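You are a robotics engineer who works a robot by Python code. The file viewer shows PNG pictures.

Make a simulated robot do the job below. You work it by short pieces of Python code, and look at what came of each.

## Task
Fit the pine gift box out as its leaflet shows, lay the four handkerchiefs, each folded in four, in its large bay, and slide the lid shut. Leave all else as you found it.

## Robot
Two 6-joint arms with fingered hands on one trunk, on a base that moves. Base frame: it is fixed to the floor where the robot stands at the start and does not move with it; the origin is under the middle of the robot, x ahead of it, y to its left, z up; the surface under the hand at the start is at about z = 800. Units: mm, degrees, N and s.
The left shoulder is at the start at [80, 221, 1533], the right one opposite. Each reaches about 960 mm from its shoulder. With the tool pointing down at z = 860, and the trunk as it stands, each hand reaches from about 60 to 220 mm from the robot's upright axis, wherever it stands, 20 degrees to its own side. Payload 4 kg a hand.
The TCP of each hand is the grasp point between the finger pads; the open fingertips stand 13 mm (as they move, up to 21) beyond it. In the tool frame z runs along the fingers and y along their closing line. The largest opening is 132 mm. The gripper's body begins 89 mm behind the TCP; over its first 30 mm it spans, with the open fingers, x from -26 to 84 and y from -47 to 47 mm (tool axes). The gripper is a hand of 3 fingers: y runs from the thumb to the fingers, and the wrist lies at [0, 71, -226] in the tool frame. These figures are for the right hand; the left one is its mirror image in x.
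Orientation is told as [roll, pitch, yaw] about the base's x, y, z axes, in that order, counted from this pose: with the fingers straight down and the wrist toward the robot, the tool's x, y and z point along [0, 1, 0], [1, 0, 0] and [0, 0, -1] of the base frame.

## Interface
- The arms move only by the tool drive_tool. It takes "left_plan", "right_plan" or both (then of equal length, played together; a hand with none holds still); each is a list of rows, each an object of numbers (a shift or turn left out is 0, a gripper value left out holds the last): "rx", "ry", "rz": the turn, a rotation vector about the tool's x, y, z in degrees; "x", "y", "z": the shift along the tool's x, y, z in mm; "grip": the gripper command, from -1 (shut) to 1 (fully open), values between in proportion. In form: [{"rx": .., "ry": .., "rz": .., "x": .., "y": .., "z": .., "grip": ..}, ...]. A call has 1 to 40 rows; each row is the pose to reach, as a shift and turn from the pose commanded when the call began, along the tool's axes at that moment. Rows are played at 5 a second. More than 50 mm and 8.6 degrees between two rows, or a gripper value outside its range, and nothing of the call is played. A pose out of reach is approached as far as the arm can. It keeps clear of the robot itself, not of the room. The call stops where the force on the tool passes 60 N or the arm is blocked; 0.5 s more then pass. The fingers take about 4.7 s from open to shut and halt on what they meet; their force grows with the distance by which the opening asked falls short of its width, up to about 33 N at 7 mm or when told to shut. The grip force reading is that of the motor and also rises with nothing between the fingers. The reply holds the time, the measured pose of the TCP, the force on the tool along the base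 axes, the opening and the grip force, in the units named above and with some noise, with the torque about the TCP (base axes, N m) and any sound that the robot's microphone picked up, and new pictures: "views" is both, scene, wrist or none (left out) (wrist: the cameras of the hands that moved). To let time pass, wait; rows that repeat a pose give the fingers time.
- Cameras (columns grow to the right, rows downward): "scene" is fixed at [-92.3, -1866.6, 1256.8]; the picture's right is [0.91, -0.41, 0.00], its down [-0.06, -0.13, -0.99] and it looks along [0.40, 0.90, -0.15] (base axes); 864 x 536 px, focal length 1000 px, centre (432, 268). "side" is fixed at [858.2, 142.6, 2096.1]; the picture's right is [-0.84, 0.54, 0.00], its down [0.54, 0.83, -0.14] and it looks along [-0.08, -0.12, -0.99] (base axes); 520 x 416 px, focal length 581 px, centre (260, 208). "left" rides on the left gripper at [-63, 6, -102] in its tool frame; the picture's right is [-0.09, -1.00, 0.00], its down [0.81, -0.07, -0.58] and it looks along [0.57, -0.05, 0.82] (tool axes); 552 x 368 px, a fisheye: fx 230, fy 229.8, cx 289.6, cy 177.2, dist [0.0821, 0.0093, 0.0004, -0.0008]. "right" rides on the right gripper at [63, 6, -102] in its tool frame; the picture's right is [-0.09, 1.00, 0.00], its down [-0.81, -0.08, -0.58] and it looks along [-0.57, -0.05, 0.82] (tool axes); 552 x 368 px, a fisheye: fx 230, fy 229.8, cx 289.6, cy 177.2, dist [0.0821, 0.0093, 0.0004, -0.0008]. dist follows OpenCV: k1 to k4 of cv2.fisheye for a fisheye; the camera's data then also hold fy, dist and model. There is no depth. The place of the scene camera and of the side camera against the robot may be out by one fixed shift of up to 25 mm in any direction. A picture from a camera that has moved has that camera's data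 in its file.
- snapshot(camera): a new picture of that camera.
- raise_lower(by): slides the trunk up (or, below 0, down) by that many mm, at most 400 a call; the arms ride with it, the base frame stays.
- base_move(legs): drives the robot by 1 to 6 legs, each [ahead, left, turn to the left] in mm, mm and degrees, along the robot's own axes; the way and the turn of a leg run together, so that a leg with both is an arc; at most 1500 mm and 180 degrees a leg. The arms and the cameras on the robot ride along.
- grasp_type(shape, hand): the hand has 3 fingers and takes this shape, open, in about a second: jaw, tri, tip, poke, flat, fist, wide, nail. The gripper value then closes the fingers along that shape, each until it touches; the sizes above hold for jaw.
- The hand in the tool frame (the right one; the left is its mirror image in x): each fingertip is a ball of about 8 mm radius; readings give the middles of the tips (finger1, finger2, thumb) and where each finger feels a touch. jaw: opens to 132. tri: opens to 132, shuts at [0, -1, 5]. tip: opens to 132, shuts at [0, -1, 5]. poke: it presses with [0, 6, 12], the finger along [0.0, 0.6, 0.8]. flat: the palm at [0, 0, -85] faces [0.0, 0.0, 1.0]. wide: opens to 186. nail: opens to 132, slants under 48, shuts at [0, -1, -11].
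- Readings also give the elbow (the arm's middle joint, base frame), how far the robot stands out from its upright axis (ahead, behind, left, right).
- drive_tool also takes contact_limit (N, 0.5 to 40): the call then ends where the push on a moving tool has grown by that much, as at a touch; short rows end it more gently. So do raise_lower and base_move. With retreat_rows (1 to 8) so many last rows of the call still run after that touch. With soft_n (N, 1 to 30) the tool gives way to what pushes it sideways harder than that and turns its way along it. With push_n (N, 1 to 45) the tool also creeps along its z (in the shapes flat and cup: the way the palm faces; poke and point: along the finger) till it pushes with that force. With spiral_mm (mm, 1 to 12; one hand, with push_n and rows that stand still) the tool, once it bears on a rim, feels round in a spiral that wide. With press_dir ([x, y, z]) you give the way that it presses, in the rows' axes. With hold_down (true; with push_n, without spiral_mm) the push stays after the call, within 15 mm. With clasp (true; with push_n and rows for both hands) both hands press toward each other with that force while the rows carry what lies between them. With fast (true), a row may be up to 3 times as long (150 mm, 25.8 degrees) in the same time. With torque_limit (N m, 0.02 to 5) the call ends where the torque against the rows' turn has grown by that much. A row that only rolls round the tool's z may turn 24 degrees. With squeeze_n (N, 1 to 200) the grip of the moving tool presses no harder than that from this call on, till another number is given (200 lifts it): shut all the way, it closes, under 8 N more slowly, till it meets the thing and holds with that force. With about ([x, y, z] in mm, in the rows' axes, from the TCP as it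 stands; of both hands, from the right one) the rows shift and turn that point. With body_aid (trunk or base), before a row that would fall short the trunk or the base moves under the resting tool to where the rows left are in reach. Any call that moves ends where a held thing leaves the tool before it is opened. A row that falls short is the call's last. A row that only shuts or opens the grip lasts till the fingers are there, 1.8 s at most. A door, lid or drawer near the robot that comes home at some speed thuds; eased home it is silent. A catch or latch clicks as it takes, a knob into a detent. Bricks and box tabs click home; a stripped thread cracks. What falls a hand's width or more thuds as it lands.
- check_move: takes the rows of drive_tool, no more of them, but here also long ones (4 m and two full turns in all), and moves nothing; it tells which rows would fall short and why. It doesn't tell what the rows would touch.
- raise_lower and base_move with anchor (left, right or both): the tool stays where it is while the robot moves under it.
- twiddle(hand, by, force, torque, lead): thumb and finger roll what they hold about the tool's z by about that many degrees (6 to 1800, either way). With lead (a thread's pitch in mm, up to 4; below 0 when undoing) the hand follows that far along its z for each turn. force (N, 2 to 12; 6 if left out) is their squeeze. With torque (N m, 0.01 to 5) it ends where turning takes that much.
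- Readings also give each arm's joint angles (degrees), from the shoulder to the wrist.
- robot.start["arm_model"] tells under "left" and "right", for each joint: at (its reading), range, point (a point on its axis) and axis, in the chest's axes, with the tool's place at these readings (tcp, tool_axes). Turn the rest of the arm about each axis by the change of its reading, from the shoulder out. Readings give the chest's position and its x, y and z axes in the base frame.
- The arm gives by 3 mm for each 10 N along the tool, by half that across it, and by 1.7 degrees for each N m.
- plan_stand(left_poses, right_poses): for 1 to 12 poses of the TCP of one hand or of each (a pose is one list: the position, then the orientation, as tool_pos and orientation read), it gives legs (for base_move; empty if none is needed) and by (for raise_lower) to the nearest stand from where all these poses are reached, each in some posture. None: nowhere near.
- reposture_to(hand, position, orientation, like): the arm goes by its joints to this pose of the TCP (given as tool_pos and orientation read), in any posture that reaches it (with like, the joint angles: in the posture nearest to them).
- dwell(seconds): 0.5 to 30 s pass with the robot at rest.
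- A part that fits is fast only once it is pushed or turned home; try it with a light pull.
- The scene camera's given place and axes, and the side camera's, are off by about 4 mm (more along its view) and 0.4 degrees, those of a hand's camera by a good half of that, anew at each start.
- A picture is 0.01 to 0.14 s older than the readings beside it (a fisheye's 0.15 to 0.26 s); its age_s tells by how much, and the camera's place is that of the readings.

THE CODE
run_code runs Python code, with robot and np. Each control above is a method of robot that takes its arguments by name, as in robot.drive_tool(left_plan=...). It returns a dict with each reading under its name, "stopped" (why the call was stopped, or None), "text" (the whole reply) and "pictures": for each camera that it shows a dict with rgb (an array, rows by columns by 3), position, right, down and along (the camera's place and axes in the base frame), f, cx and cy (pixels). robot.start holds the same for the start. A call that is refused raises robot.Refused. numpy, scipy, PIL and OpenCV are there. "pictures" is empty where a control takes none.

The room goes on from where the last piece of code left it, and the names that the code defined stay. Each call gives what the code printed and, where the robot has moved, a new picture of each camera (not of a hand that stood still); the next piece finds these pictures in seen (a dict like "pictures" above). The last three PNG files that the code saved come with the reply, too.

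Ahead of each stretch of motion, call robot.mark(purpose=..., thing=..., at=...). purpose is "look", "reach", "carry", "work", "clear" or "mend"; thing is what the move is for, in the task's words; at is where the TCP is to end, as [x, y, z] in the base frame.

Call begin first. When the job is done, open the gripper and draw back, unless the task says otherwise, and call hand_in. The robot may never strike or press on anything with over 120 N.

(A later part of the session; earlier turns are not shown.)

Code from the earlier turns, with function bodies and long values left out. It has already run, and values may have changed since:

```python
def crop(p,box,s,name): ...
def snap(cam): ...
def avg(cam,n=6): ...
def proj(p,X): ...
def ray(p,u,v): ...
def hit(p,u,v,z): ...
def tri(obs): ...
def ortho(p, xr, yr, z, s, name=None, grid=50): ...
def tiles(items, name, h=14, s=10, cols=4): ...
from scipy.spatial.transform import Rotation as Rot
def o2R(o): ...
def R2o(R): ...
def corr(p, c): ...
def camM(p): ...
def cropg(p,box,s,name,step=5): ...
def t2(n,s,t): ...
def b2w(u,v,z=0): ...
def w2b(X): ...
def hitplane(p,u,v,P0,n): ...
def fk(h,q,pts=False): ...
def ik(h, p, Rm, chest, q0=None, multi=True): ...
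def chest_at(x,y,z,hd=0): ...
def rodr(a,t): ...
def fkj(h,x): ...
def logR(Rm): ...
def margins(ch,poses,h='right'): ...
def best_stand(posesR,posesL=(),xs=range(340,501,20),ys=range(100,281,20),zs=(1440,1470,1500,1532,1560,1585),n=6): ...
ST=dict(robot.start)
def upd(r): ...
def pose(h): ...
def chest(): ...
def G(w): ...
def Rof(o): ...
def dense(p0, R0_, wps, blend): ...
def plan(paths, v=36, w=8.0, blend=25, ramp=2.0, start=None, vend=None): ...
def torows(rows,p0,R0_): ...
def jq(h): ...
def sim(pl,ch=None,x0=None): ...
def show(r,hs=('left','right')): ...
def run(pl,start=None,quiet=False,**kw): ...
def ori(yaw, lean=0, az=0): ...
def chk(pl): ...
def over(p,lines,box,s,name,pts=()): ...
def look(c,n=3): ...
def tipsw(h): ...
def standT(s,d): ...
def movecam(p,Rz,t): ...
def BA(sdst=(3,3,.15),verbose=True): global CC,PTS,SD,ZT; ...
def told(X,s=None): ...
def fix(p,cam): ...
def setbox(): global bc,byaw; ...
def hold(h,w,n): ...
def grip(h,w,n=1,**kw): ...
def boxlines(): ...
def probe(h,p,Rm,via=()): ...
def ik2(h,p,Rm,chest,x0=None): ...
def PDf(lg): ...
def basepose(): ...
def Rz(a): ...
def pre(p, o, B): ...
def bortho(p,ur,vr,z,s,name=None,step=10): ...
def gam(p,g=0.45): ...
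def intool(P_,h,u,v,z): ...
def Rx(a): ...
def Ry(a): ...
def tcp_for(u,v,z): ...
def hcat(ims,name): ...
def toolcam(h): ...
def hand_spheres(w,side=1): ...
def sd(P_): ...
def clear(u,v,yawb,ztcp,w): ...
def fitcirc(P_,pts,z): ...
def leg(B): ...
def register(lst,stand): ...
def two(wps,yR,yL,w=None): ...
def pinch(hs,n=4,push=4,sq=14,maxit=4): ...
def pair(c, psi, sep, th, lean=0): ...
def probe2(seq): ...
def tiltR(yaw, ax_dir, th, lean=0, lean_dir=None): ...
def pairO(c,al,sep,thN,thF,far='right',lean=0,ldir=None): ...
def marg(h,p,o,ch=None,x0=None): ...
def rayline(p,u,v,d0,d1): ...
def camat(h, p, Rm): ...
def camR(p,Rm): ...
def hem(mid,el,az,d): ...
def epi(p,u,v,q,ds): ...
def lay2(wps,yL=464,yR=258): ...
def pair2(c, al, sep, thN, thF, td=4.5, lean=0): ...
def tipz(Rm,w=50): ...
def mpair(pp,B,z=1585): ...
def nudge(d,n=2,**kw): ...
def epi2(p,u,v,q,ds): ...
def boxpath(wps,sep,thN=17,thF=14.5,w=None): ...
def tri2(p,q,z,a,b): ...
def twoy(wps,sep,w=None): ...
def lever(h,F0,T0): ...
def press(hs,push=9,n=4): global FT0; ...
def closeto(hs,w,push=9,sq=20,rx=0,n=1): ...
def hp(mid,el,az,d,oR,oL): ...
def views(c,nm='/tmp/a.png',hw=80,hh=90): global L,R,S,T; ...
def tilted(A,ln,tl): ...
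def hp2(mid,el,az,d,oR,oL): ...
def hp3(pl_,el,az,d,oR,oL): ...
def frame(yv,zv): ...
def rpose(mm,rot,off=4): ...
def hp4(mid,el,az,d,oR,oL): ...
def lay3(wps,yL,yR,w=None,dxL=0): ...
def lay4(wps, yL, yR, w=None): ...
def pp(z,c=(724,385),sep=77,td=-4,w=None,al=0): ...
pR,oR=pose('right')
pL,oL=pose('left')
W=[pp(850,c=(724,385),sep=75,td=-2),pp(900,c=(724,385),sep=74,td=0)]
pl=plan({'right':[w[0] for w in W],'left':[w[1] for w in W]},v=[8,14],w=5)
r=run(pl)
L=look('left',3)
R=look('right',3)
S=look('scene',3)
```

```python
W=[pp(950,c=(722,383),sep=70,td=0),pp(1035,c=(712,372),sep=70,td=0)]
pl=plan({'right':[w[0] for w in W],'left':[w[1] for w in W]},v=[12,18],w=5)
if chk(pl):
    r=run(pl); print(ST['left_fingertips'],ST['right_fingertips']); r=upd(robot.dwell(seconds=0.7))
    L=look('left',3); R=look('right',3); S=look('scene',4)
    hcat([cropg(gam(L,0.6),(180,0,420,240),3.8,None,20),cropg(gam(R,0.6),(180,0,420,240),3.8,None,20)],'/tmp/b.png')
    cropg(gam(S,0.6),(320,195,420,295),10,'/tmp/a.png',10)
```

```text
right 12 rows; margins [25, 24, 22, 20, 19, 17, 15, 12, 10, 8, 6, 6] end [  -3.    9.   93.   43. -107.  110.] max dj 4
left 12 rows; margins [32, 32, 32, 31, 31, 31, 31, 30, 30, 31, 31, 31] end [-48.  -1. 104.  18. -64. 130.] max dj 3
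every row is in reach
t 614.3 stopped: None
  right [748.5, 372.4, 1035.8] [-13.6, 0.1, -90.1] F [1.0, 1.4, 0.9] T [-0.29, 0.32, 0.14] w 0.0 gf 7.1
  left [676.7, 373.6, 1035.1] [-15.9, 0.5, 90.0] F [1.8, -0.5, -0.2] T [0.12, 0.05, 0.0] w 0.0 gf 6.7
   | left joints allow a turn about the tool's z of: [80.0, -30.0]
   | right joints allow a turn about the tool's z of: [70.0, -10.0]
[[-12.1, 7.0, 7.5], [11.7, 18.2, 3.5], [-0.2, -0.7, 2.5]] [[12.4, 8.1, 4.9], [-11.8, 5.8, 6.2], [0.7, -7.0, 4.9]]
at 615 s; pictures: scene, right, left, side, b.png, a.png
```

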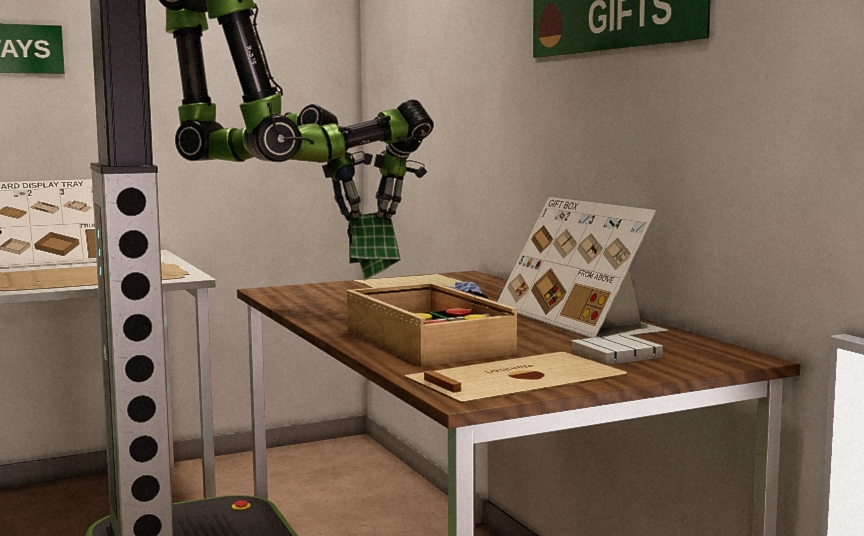

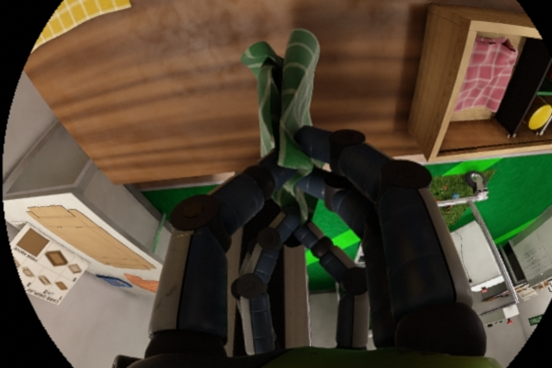

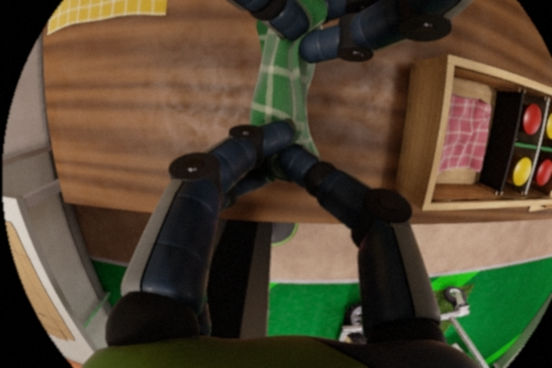

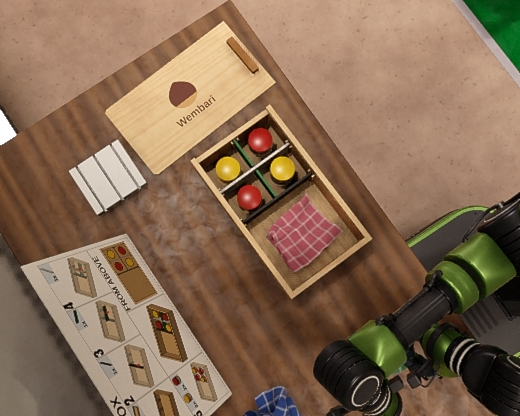

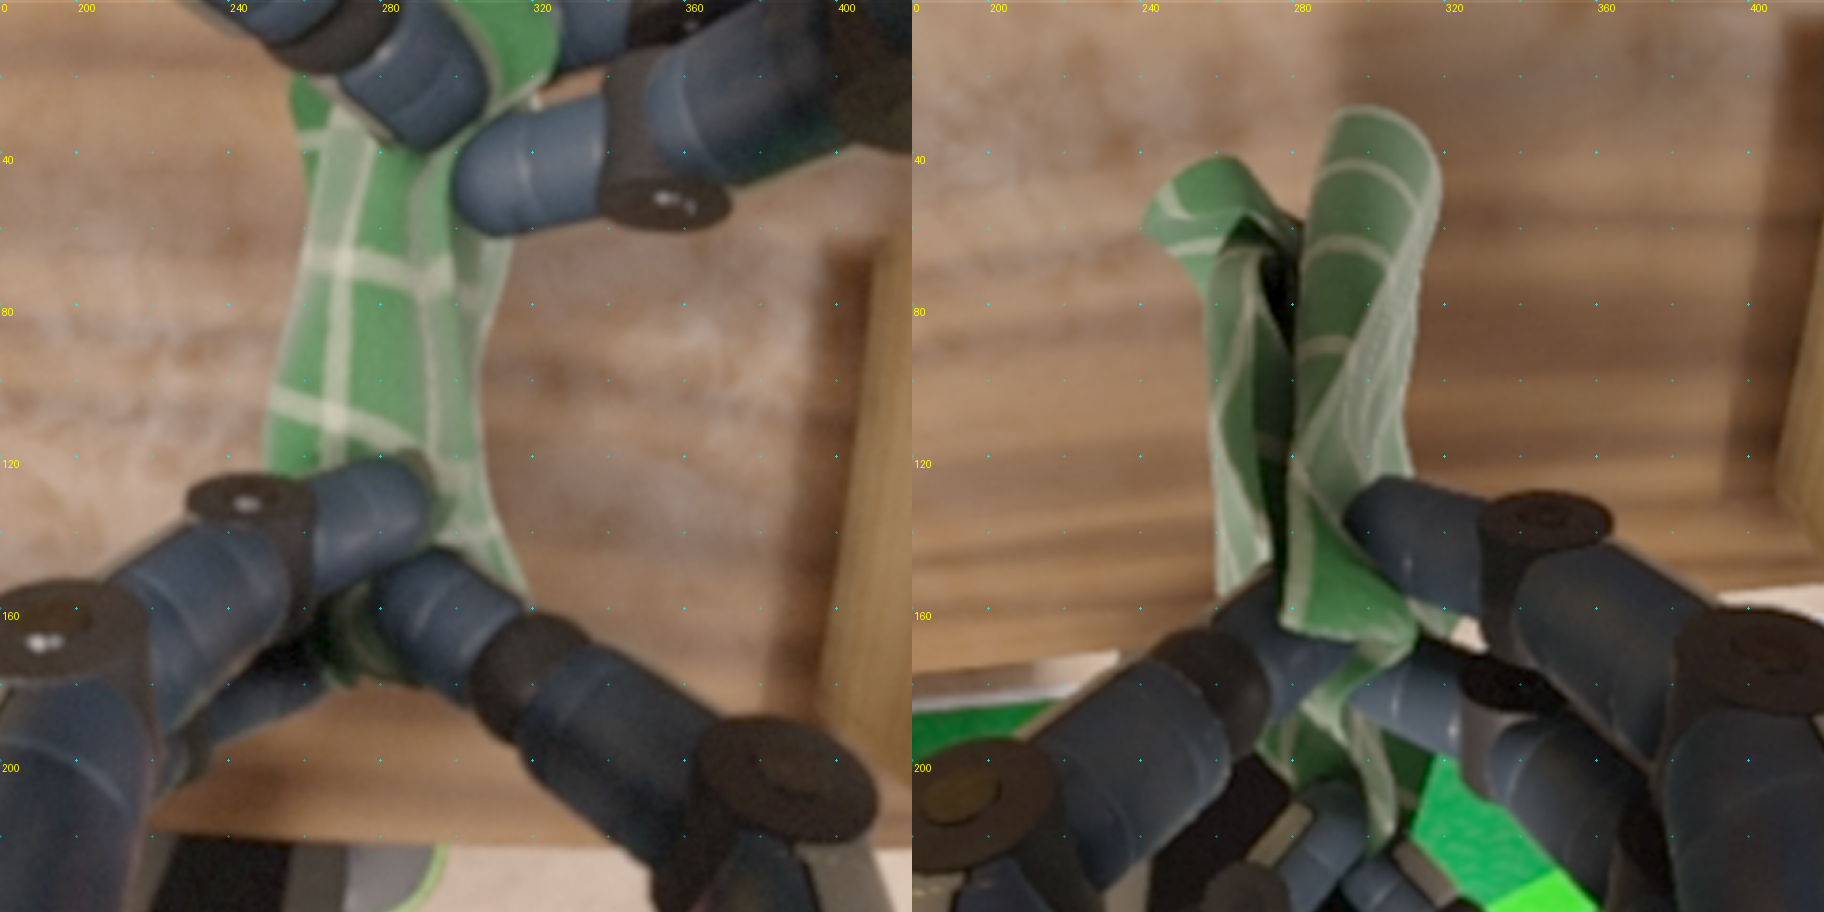

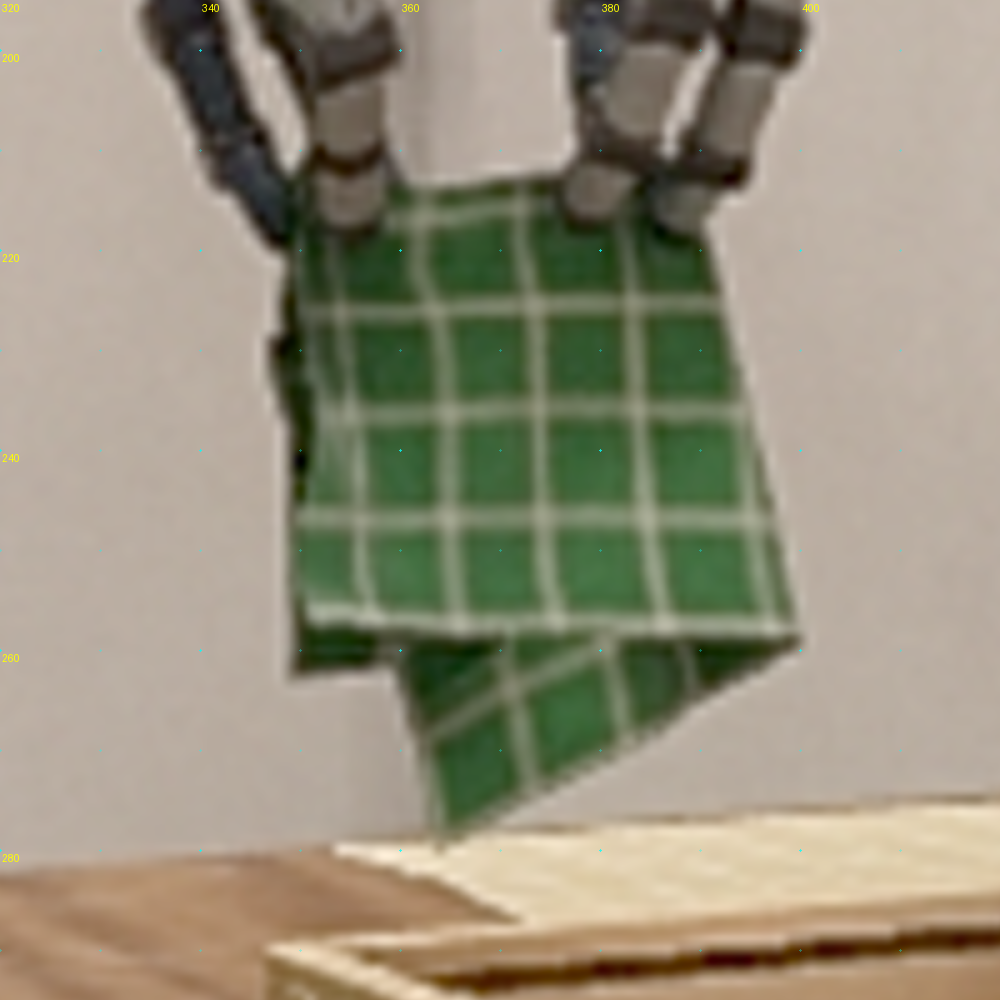

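```python
robot.mark(purpose='mend',thing='green handkerchief',at=[684,373,998])
r=upd(robot.drive_tool(right_plan=[{'grip':-1}],squeeze_n=18)); show(r,['right']); print(ST['right_fingertips'])
if ST['right_fingertips'][0][1]-ST['right_fingertips'][2][1]>9:
    r=grip('left',34,n=1)
    pL,oL=pose('left')
    r=run(plan({'left':[(pL+[3,0,-22],ori(90,24,0),34)]},v=10,w=4))
    r=upd(robot.dwell(seconds=0.7))
    L=look('left',3); R=look('right',3); S=look('scene',4)
    hcat([cropg(gam(L,0.6),(180,0,420,240),3.8,None,20),cropg(gam(R,0.6),(180,0,420,240),3.8,None,20)],'/tmp/b.png')
    cropg(gam(S,0.6),(320,195,420,295),10,'/tmp/a.png',10)
    print([np.round(np.ravel(proj(S,t)),1) for t in tipsw('left')],ST['right_fingertips'])
```

```text
t 615.6 stopped: None
  right [748.2, 372.3, 1035.7] [-13.6, 0.1, -90.1] F [0.9, 1.6, 0.7] T [-0.29, 0.27, 0.13] w 0.0 gf 8.2
   | left_mean force: [1.62, -0.58, -0.34]
   | right_mean force: [1.02, 1.52, 0.83]
   | right joints allow a turn about the tool's z of: [70.0, -10.0]
[[12.4, 8.1, 4.9], [-11.8, 5.8, 6.2], [0.7, -7.0, 4.9]]
t 616.6 stopped: None
  left [676.3, 373.6, 1035.0] [-15.8, 0.4, 90.0] F [0.4, -0.7, -0.2] T [0.12, 0.05, 0.0] w 33.0 gf 0.1
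   | left_mean force: [0.88, -0.71, -0.39]
   | right_mean force: [1.74, 1.67, 0.84]
   | left joints allow a turn about the tool's z of: [80.0, -30.0]
t 618.4 stopped: None
  left [678.9, 373.5, 1013.2] [-24.0, 0.1, 89.7] F [1.1, -0.9, 0.2] T [0.15, 0.17, 0.01] w 33.0 gf 0.0
   | left joints allow a turn about the tool's z of: [80.0, -20.0]
[array([356.5, 222.1]), array([347.8, 227. ]), array([358.8, 225.7])] [[12.4, 8.1, 4.9], [-11.8, 5.8, 6.2], [0.7, -7.0, 4.9]]
at 619 s; pictures: scene, left, side, b.png, a.png
```

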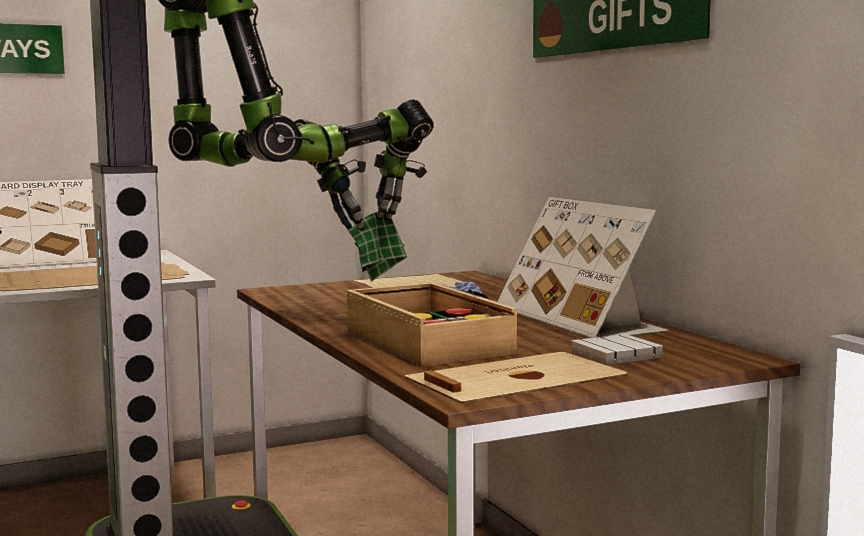

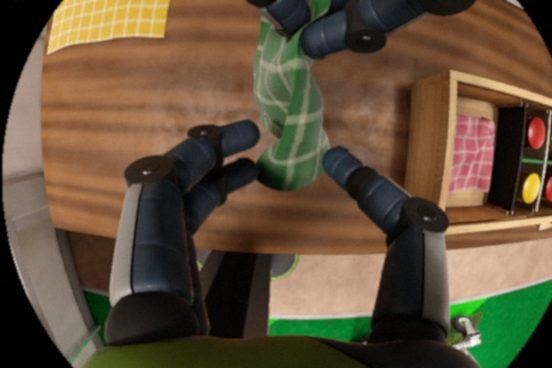

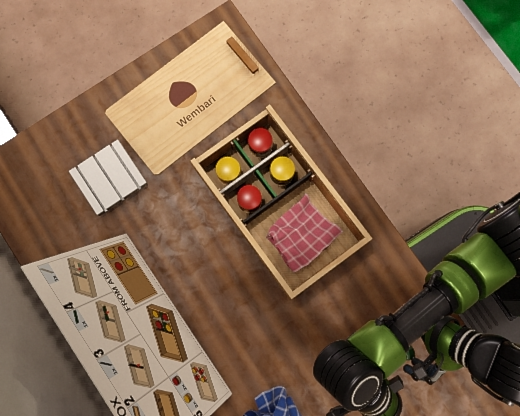

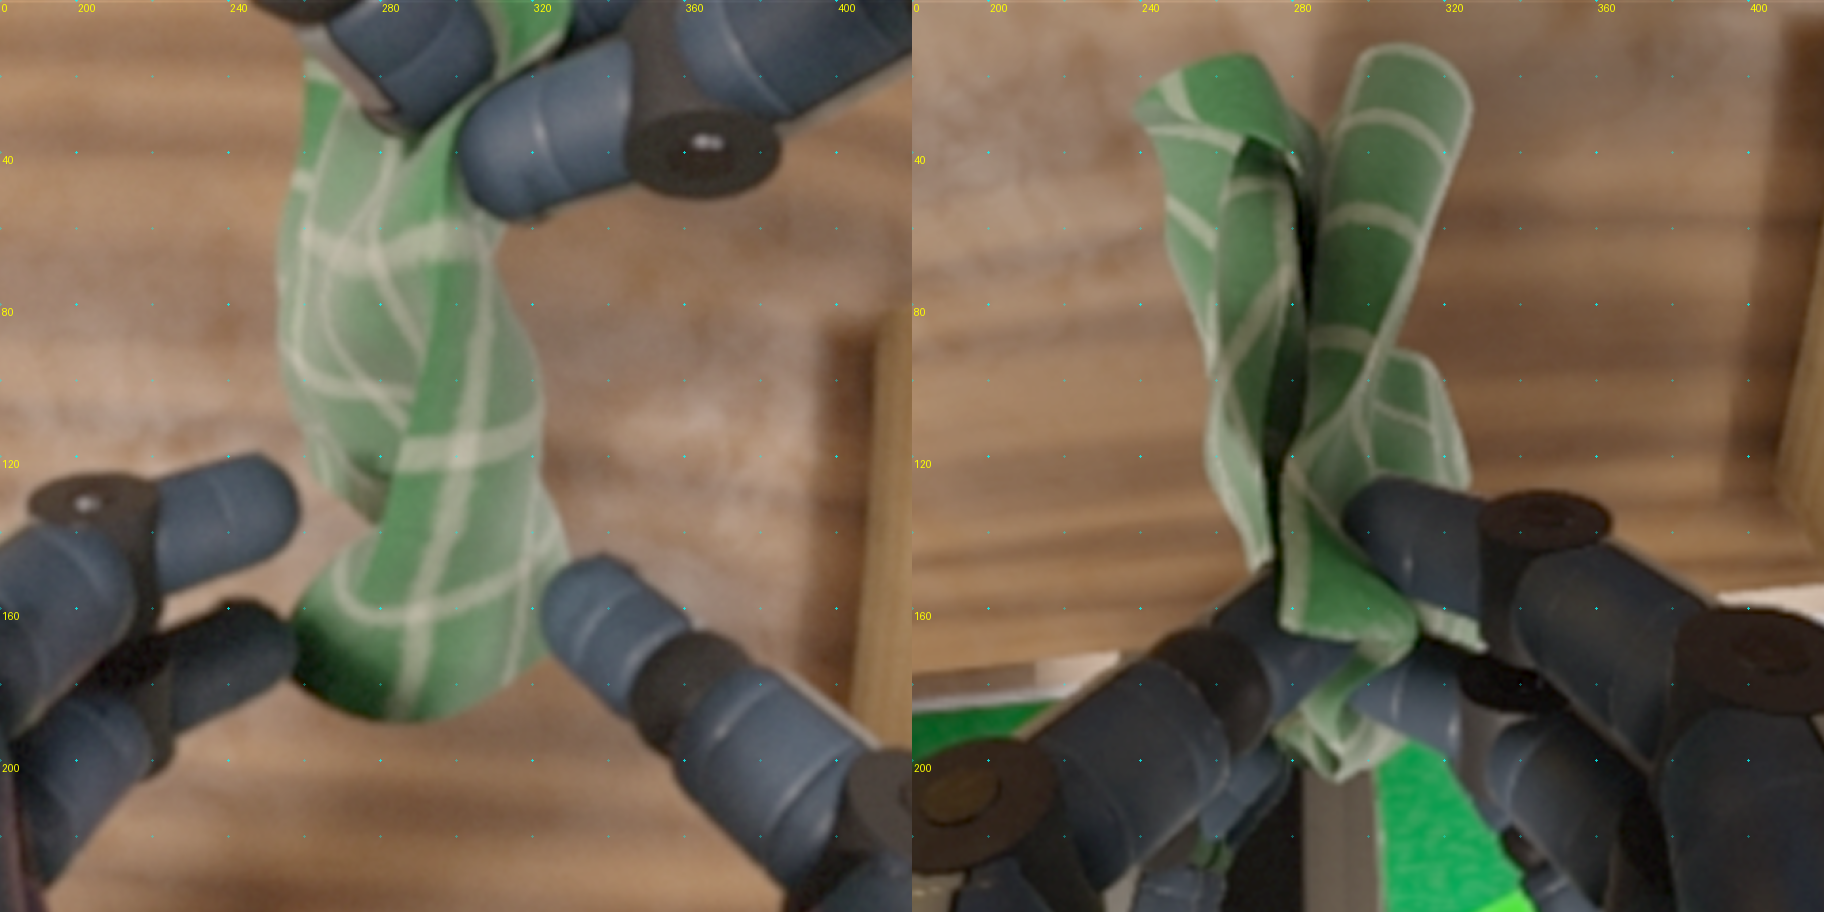

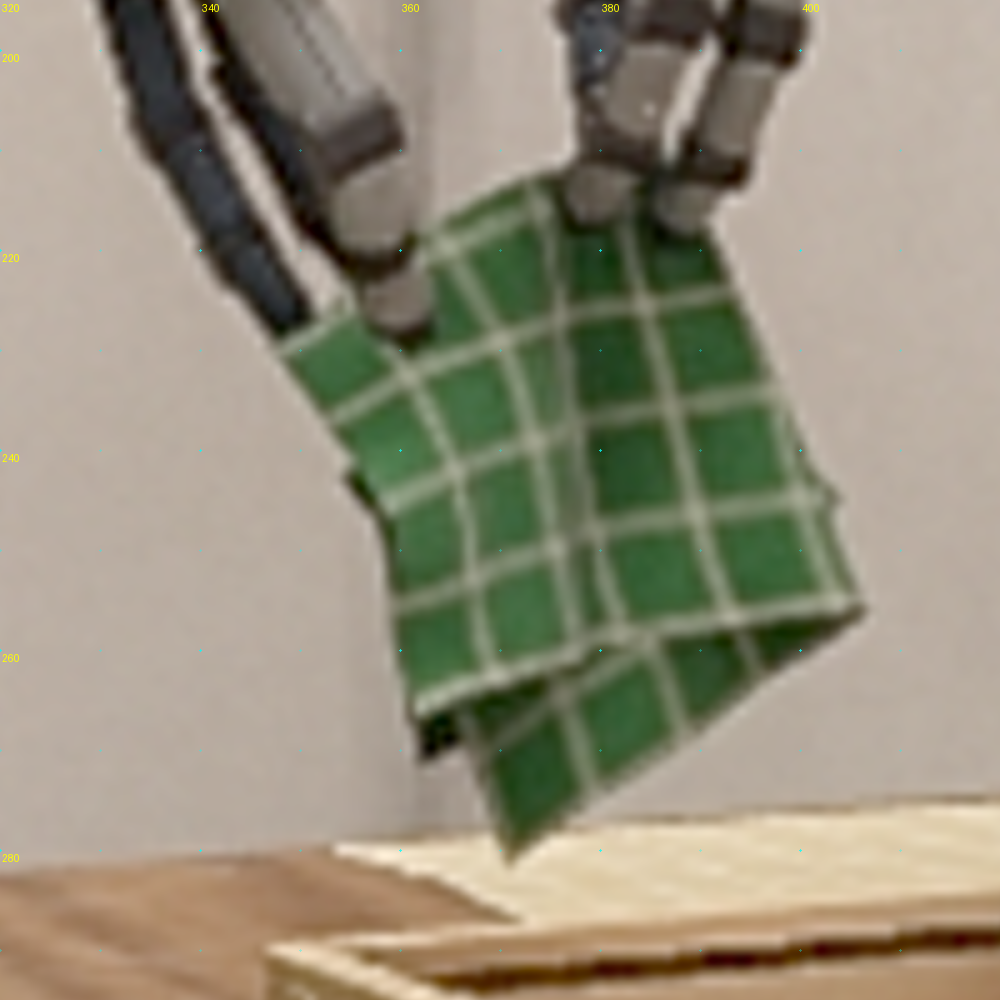

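```python
def ltilt(ln,tl): return Rot.from_rotvec([np.radians(-tl),0,0]).as_matrix()@ori(90,ln,0)
o=ltilt(26,40); print(o[:,2]); tipc=np.array([686,374,996.]); p=tipc-o[:,2]*4.5
pL,oL=pose('left')
pl=plan({'left':[(pL+[2,2,-4],ltilt(25,18),44),(p,o,44)]},v=10,w=7)
if chk(pl):
    r=run(pl)
    S=look('scene',3); L=look('left',2)
    a=cropg(gam(S,0.6),(320,195,420,295),9,None,10); b=cropg(gam(L,0.6),(180,0,420,240),3.8,None,20); hcat([a,b],'/tmp/a.png')
```

```text
[ 0.44 -0.58 -0.69]
left 8 rows; margins [27, 25, 22, 20, 19, 18, 18, 18] end [-35. -14.  93.  95. -35.  60.] max dj 19
every row is in reach
t 621.8 stopped: None
  left [684.0, 376.4, 998.8] [-26.2, 39.9, 90.2] F [1.5, -1.3, -3.8] T [-0.29, -0.09, -0.07] w 42.6 gf 0.1
   | left joints allow a turn about the tool's z of: [310.0, -20.0]
at 622 s; pictures: scene, left, side, a.png
```

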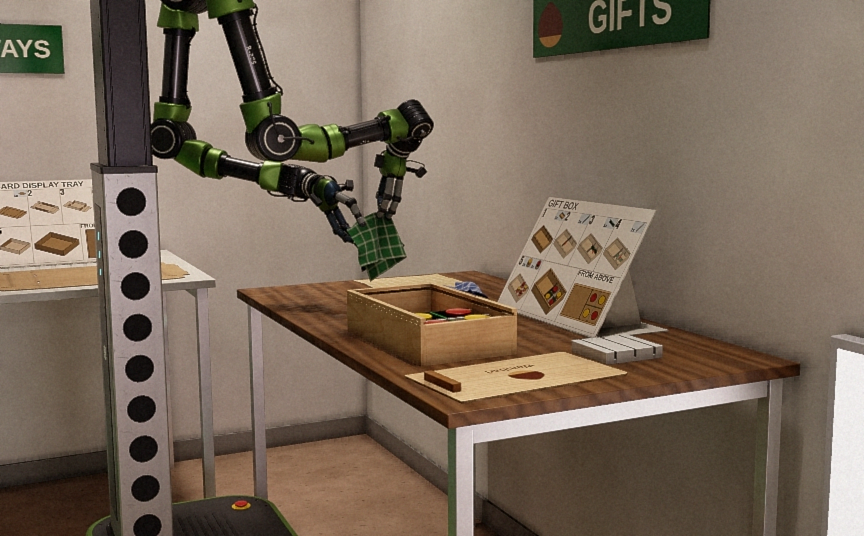

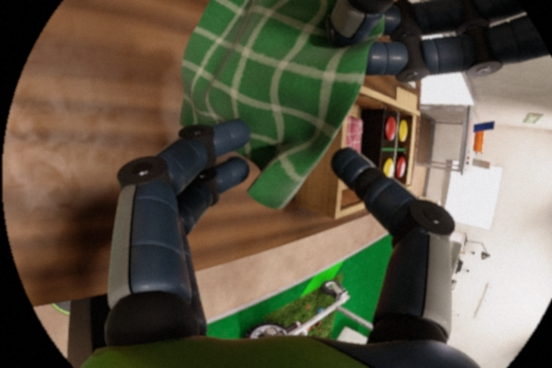

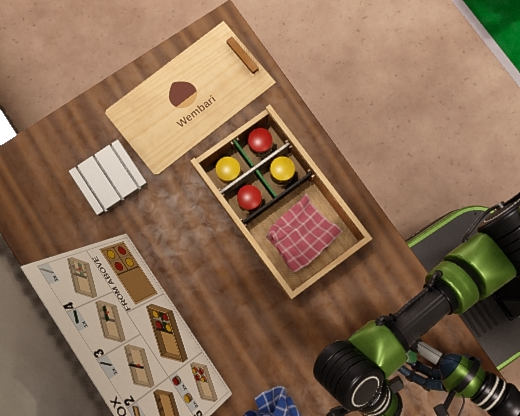

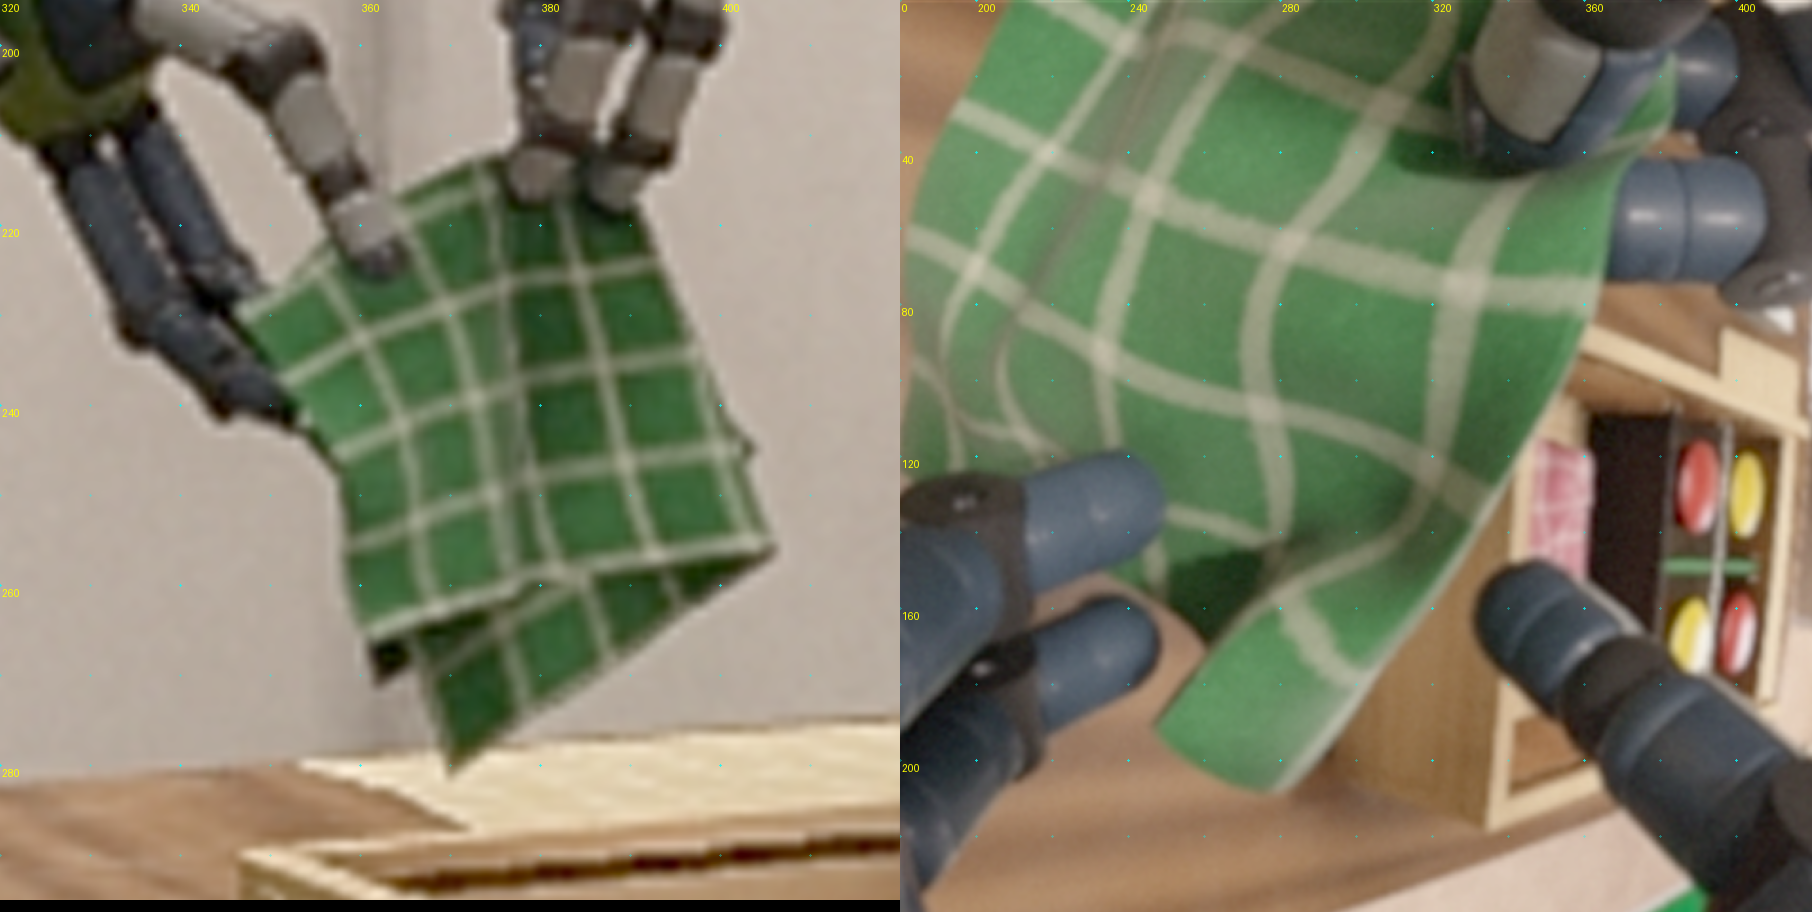

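```python
r=upd(robot.drive_tool(left_plan=[{'grip':-1}]*3,squeeze_n=18)); show(r,['left']); print(ST['left_fingertips'])
pl=plan({'left':[((679,374,1013),ltilt(22,20),None),((677,373,1028),ltilt(17,0),None)]},v=8,w=6)
if chk(pl):
    r=run(pl); r=upd(robot.dwell(seconds=0.5)); print(ST['left_fingertips'],ST['right_fingertips'],ST['right_wrist_force'])
    S=look('scene',3); L=look('left',2); R=look('right',2)
    cropg(gam(S,0.6),(320,195,420,295),9,'/tmp/a.png',10)
    hcat([cropg(gam(L,0.6),(180,0,420,240),3.8,None,20),cropg(gam(R,0.6),(180,0,420,240),3.8,None,20)],'/tmp/b.png')
```

```text
t 625.1 stopped: None
  left [684.0, 376.2, 998.7] [-26.2, 39.9, 90.2] F [1.4, -1.2, -3.7] T [-0.3, -0.11, -0.04] w 0.0 gf 18.6
   | left_mean force: [1.45, -1.16, -3.91]
   | right_mean force: [2.23, 1.74, 0.78]
   | left joints allow a turn about the tool's z of: [310.0, -20.0]
[[-11.2, 4.5, 6.2], [12.1, 5.9, 6.2], [0.0, -5.4, 5.1]]
left 9 rows; margins [18, 18, 19, 20, 22, 25, 27, 30, 30] end [-48.  -2. 104.  17. -63. 129.] max dj 16
every row is in reach
t 628.0 stopped: None
  left [677.2, 372.8, 1028.2] [-16.7, 0.1, 90.0] F [0.7, -0.7, -0.7] T [0.1, 0.08, 0.0] w 0.0 gf 18.4
   | left joints allow a turn about the tool's z of: [80.0, -30.0]
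[[-11.2, 4.5, 6.2], [12.4, 5.0, 5.4], [0.0, -5.4, 5.1]] [[12.2, 8.1, 6.1], [-11.8, 5.8, 6.2], [0.7, -7.0, 4.9]] [2.3, 1.8, 0.9]
at 629 s; pictures: scene, left, side, a.png, b.png
```

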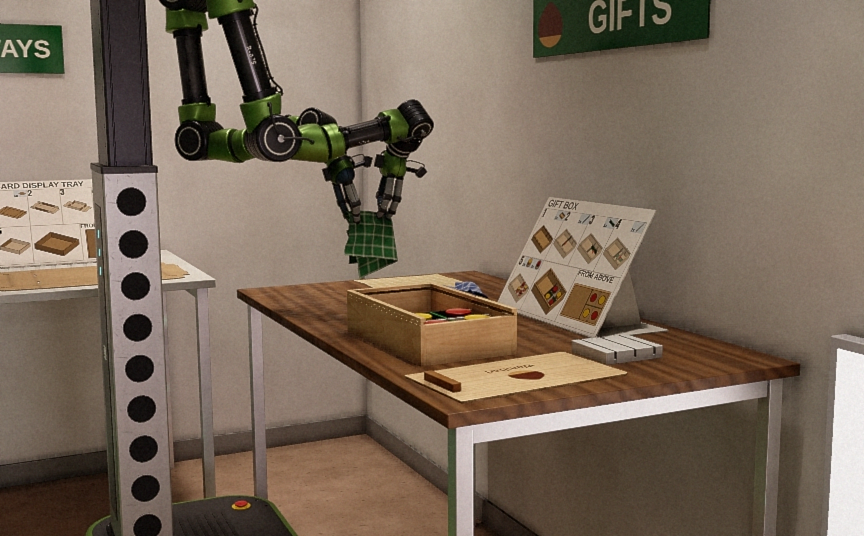

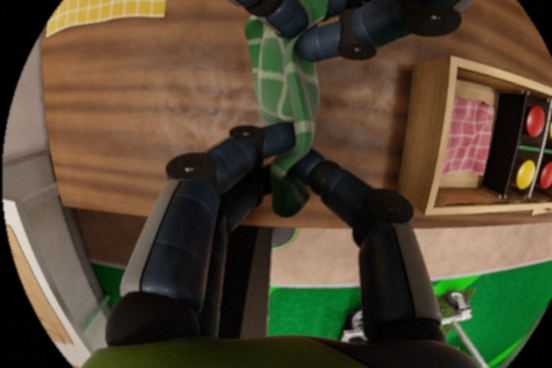

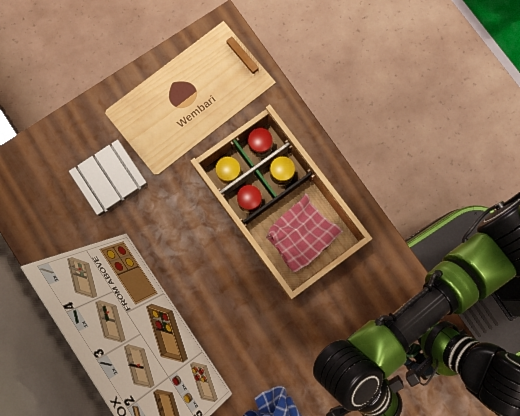

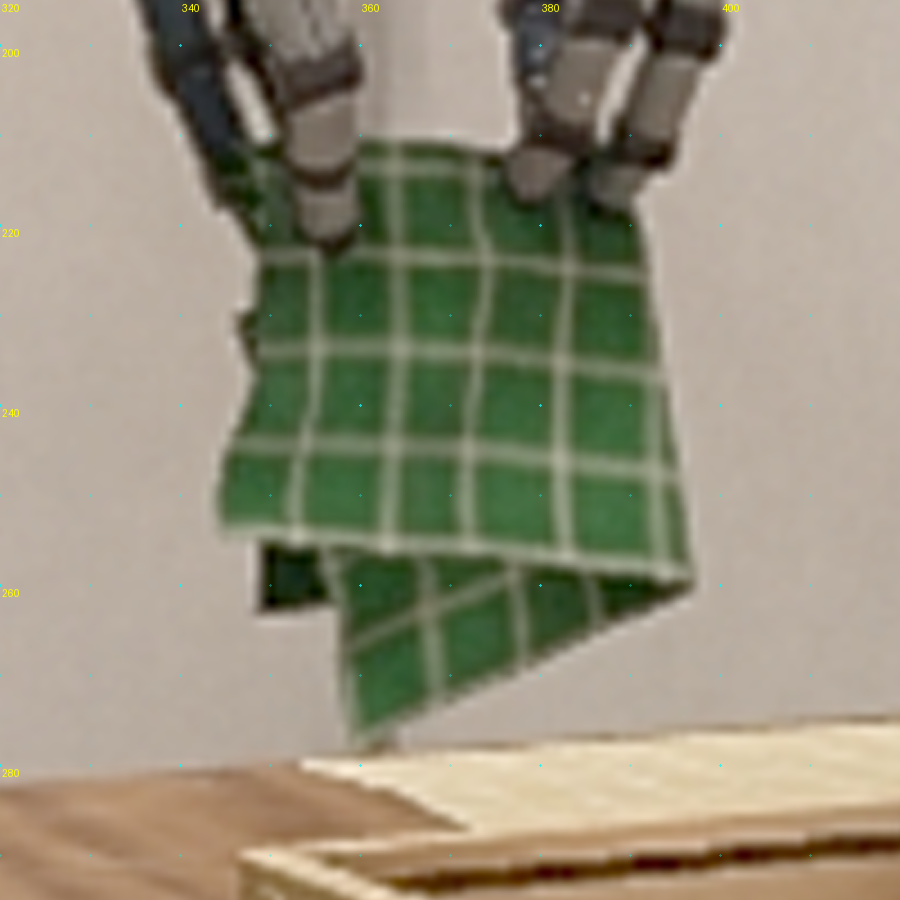

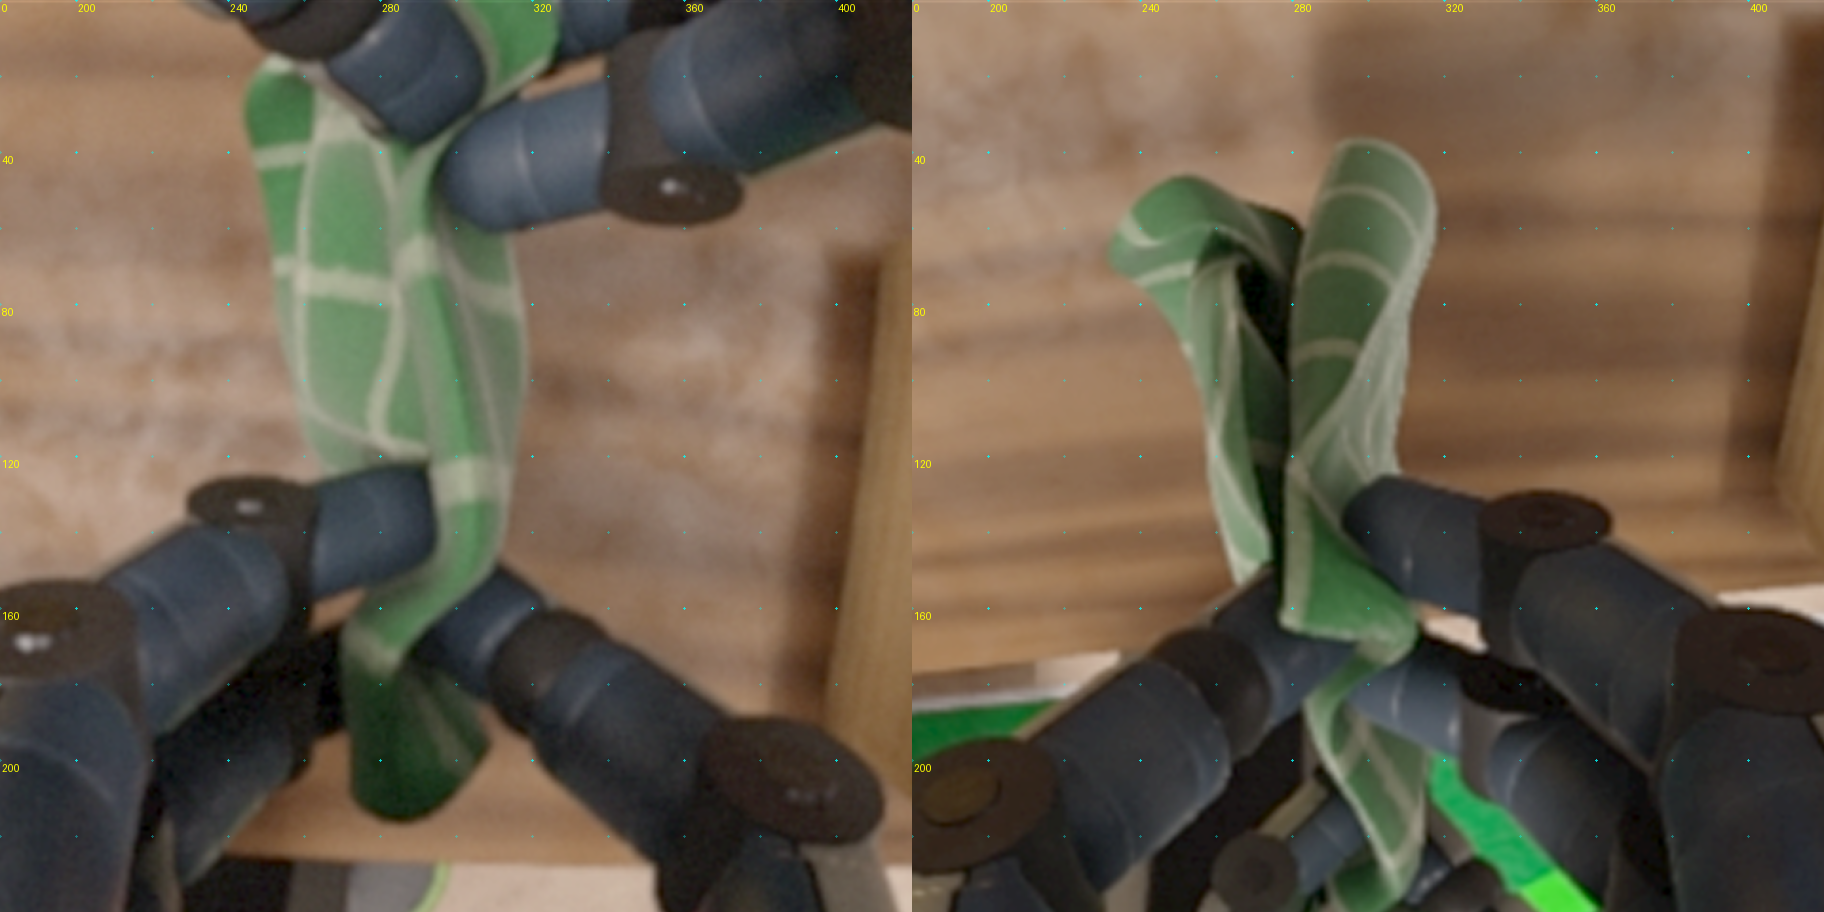

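```python
def tiltpair(PR,th,lR,lL,d=70):
    PR=np.array(PR,float); oR=ori(-90,lR,0); oL=ori(90,lL,0)
    PL=PR+d*np.array([-np.cos(np.radians(th)),0,-np.sin(np.radians(th))])
    return (PR-oR[:,2]*4.5,oR,None),(PL-oL[:,2]*4.5,oL,None)
for PR in ([790,372,1040],[830,372,1040],[830,372,1080],[860,372,1060]):
    a,b=tiltpair(PR,75,45,76); print(PR,marg('right',*a[:2]),marg('left',*b[:2]))
W=[tiltpair((775,372,1034),26,6,36),tiltpair((802,372,1038),52,26,56),tiltpair((828,372,1042),78,46,77)]
pl=plan({'right':[w[0] for w in W],'left':[w[1] for w in W]},v=18,w=7)
ok=chk(pl)
```

```text
[790, 372, 1040] 13 -67
[830, 372, 1040] 19 -79
[830, 372, 1080] 20 -58
[860, 372, 1060] 24 38
right 11 rows; margins [7, 10, 14, 19, 24, 27, 24, 22, 20, 19, 19] end [ -5. -12. 107.  46. -56.  64.] max dj 7
left 11 rows; margins [30, 29, 28, 27, 27, 27, 26, -5, -56, -77, -81] end [ -51.    5.   58. -149.  -20.  251.] max dj 56
left hand would fall short: row 9, 10, 11 (row 9: joint 6 at its end (1 is at the shoulder); short by 16.0 mm and 7.0 degrees; another posture of the arm reaches the last pose; with body_aid the robot looks for a place from which the rows are in reach)
at 629 s; pictures: scene, side
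```

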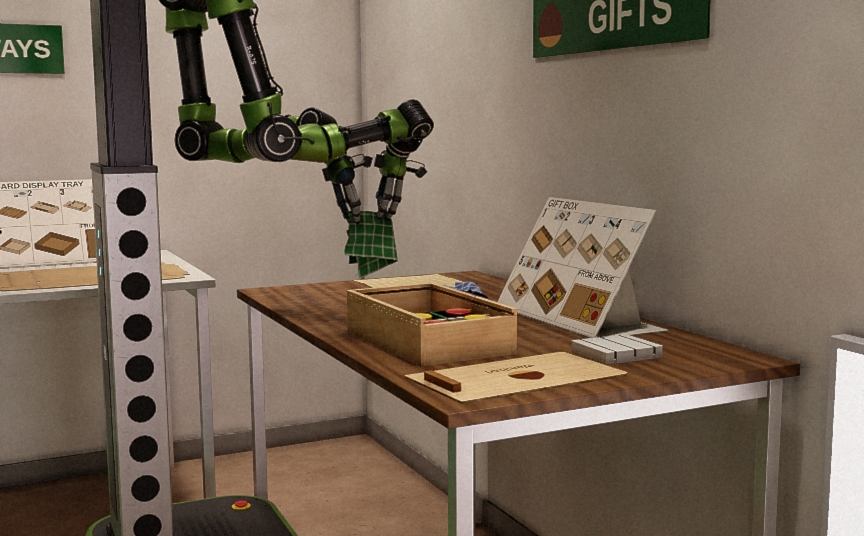

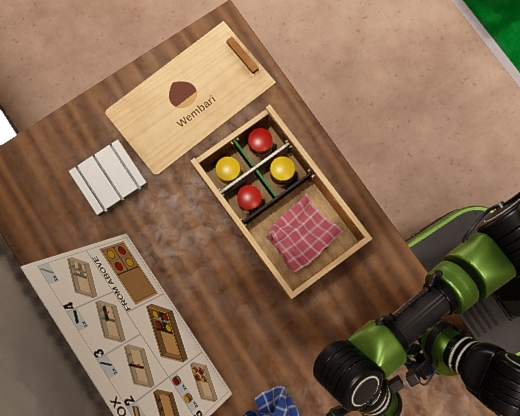

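```python
def tiltpair(PR,th,lR,lL,azL=0,tl=0,d=70):
    PR=np.array(PR,float); oR=ori(-90,lR,0); oL=Rot.from_rotvec([np.radians(-tl),0,0]).as_matrix()@ori(90+azL,lL,azL)
    PL=PR+d*np.array([-np.cos(np.radians(th)),0,-np.sin(np.radians(th))])
    return (PR-oR[:,2]*4.5,oR,None),(PL-oL[:,2]*4.5,oL,None)
W=[tiltpair((775,372,1034),26,6,34,-4,8),tiltpair((802,372,1038),52,26,52,-9,12),tiltpair((828,372,1042),78,46,70,-14,10)]
pl=plan({'right':[w[0] for w in W],'left':[w[1] for w in W]},v=16,w=5.5)
ok=chk(pl)
```

```text
right 13 rows; margins [7, 9, 12, 16, 20, 24, 27, 25, 23, 22, 20, 19, 19] end [ -5. -13. 107.  46. -56.  64.] max dj 6
left 13 rows; margins [30, 28, 27, 25, 24, 24, 24, 24, 26, 27, 30, 28, 26] end [-40.   0.  64. 136. -25. -32.] max dj 30
every row is in reach
at 629 s; pictures: scene, side
```

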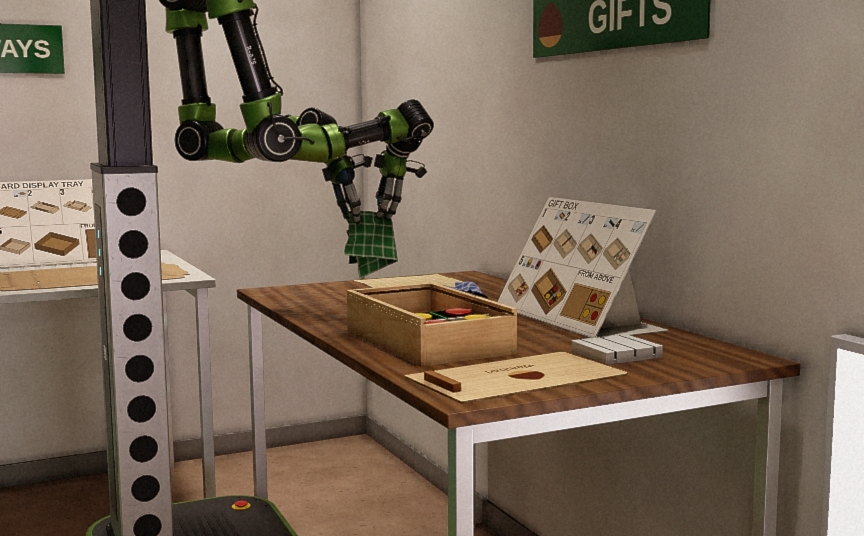

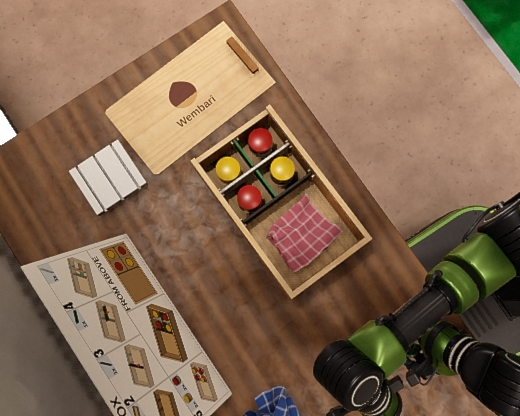

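```python
pl=plan({'right':[w[0] for w in W],'left':[w[1] for w in W]},v=14,w=4.2)
r=run(pl); r=upd(robot.dwell(seconds=0.6)); print(ST['left_fingertips'],ST['right_fingertips'])
S=look('scene',3); L=look('left',2); R=look('right',2)
cropg(gam(S,0.6),(375,190,475,290),9,'/tmp/a.png',10)
hcat([cropg(gam(L,0.6),(180,0,420,280),3.4,None,20),cropg(gam(R,0.6),(180,0,420,280),3.4,None,20)],'/tmp/b.png')
```

```text
t 632.9 stopped: None
  right [824.5, 372.6, 1044.7] [45.9, -0.1, -89.7] F [-3.3, -4.0, -1.8] T [0.34, -0.55, 0.31] w 0.0 gf 7.8
  left [809.5, 373.3, 975.5] [-72.6, 9.3, 75.7] F [1.3, -3.6, -0.9] T [0.15, -0.05, 0.36] w 0.0 gf 17.4
   | left joints allow a turn about the tool's z of: [10.0, -20.0]
   | right joints allow a turn about the tool's z of: [60.0, -280.0]
[[-11.7, 4.5, 5.0], [12.1, 4.7, 7.5], [0.0, -5.4, 5.1]] [[11.5, 7.4, 5.8], [-11.8, 5.8, 6.2], [0.7, -7.0, 4.9]]
at 635 s; pictures: scene, right, left, side, a.png, b.png
```

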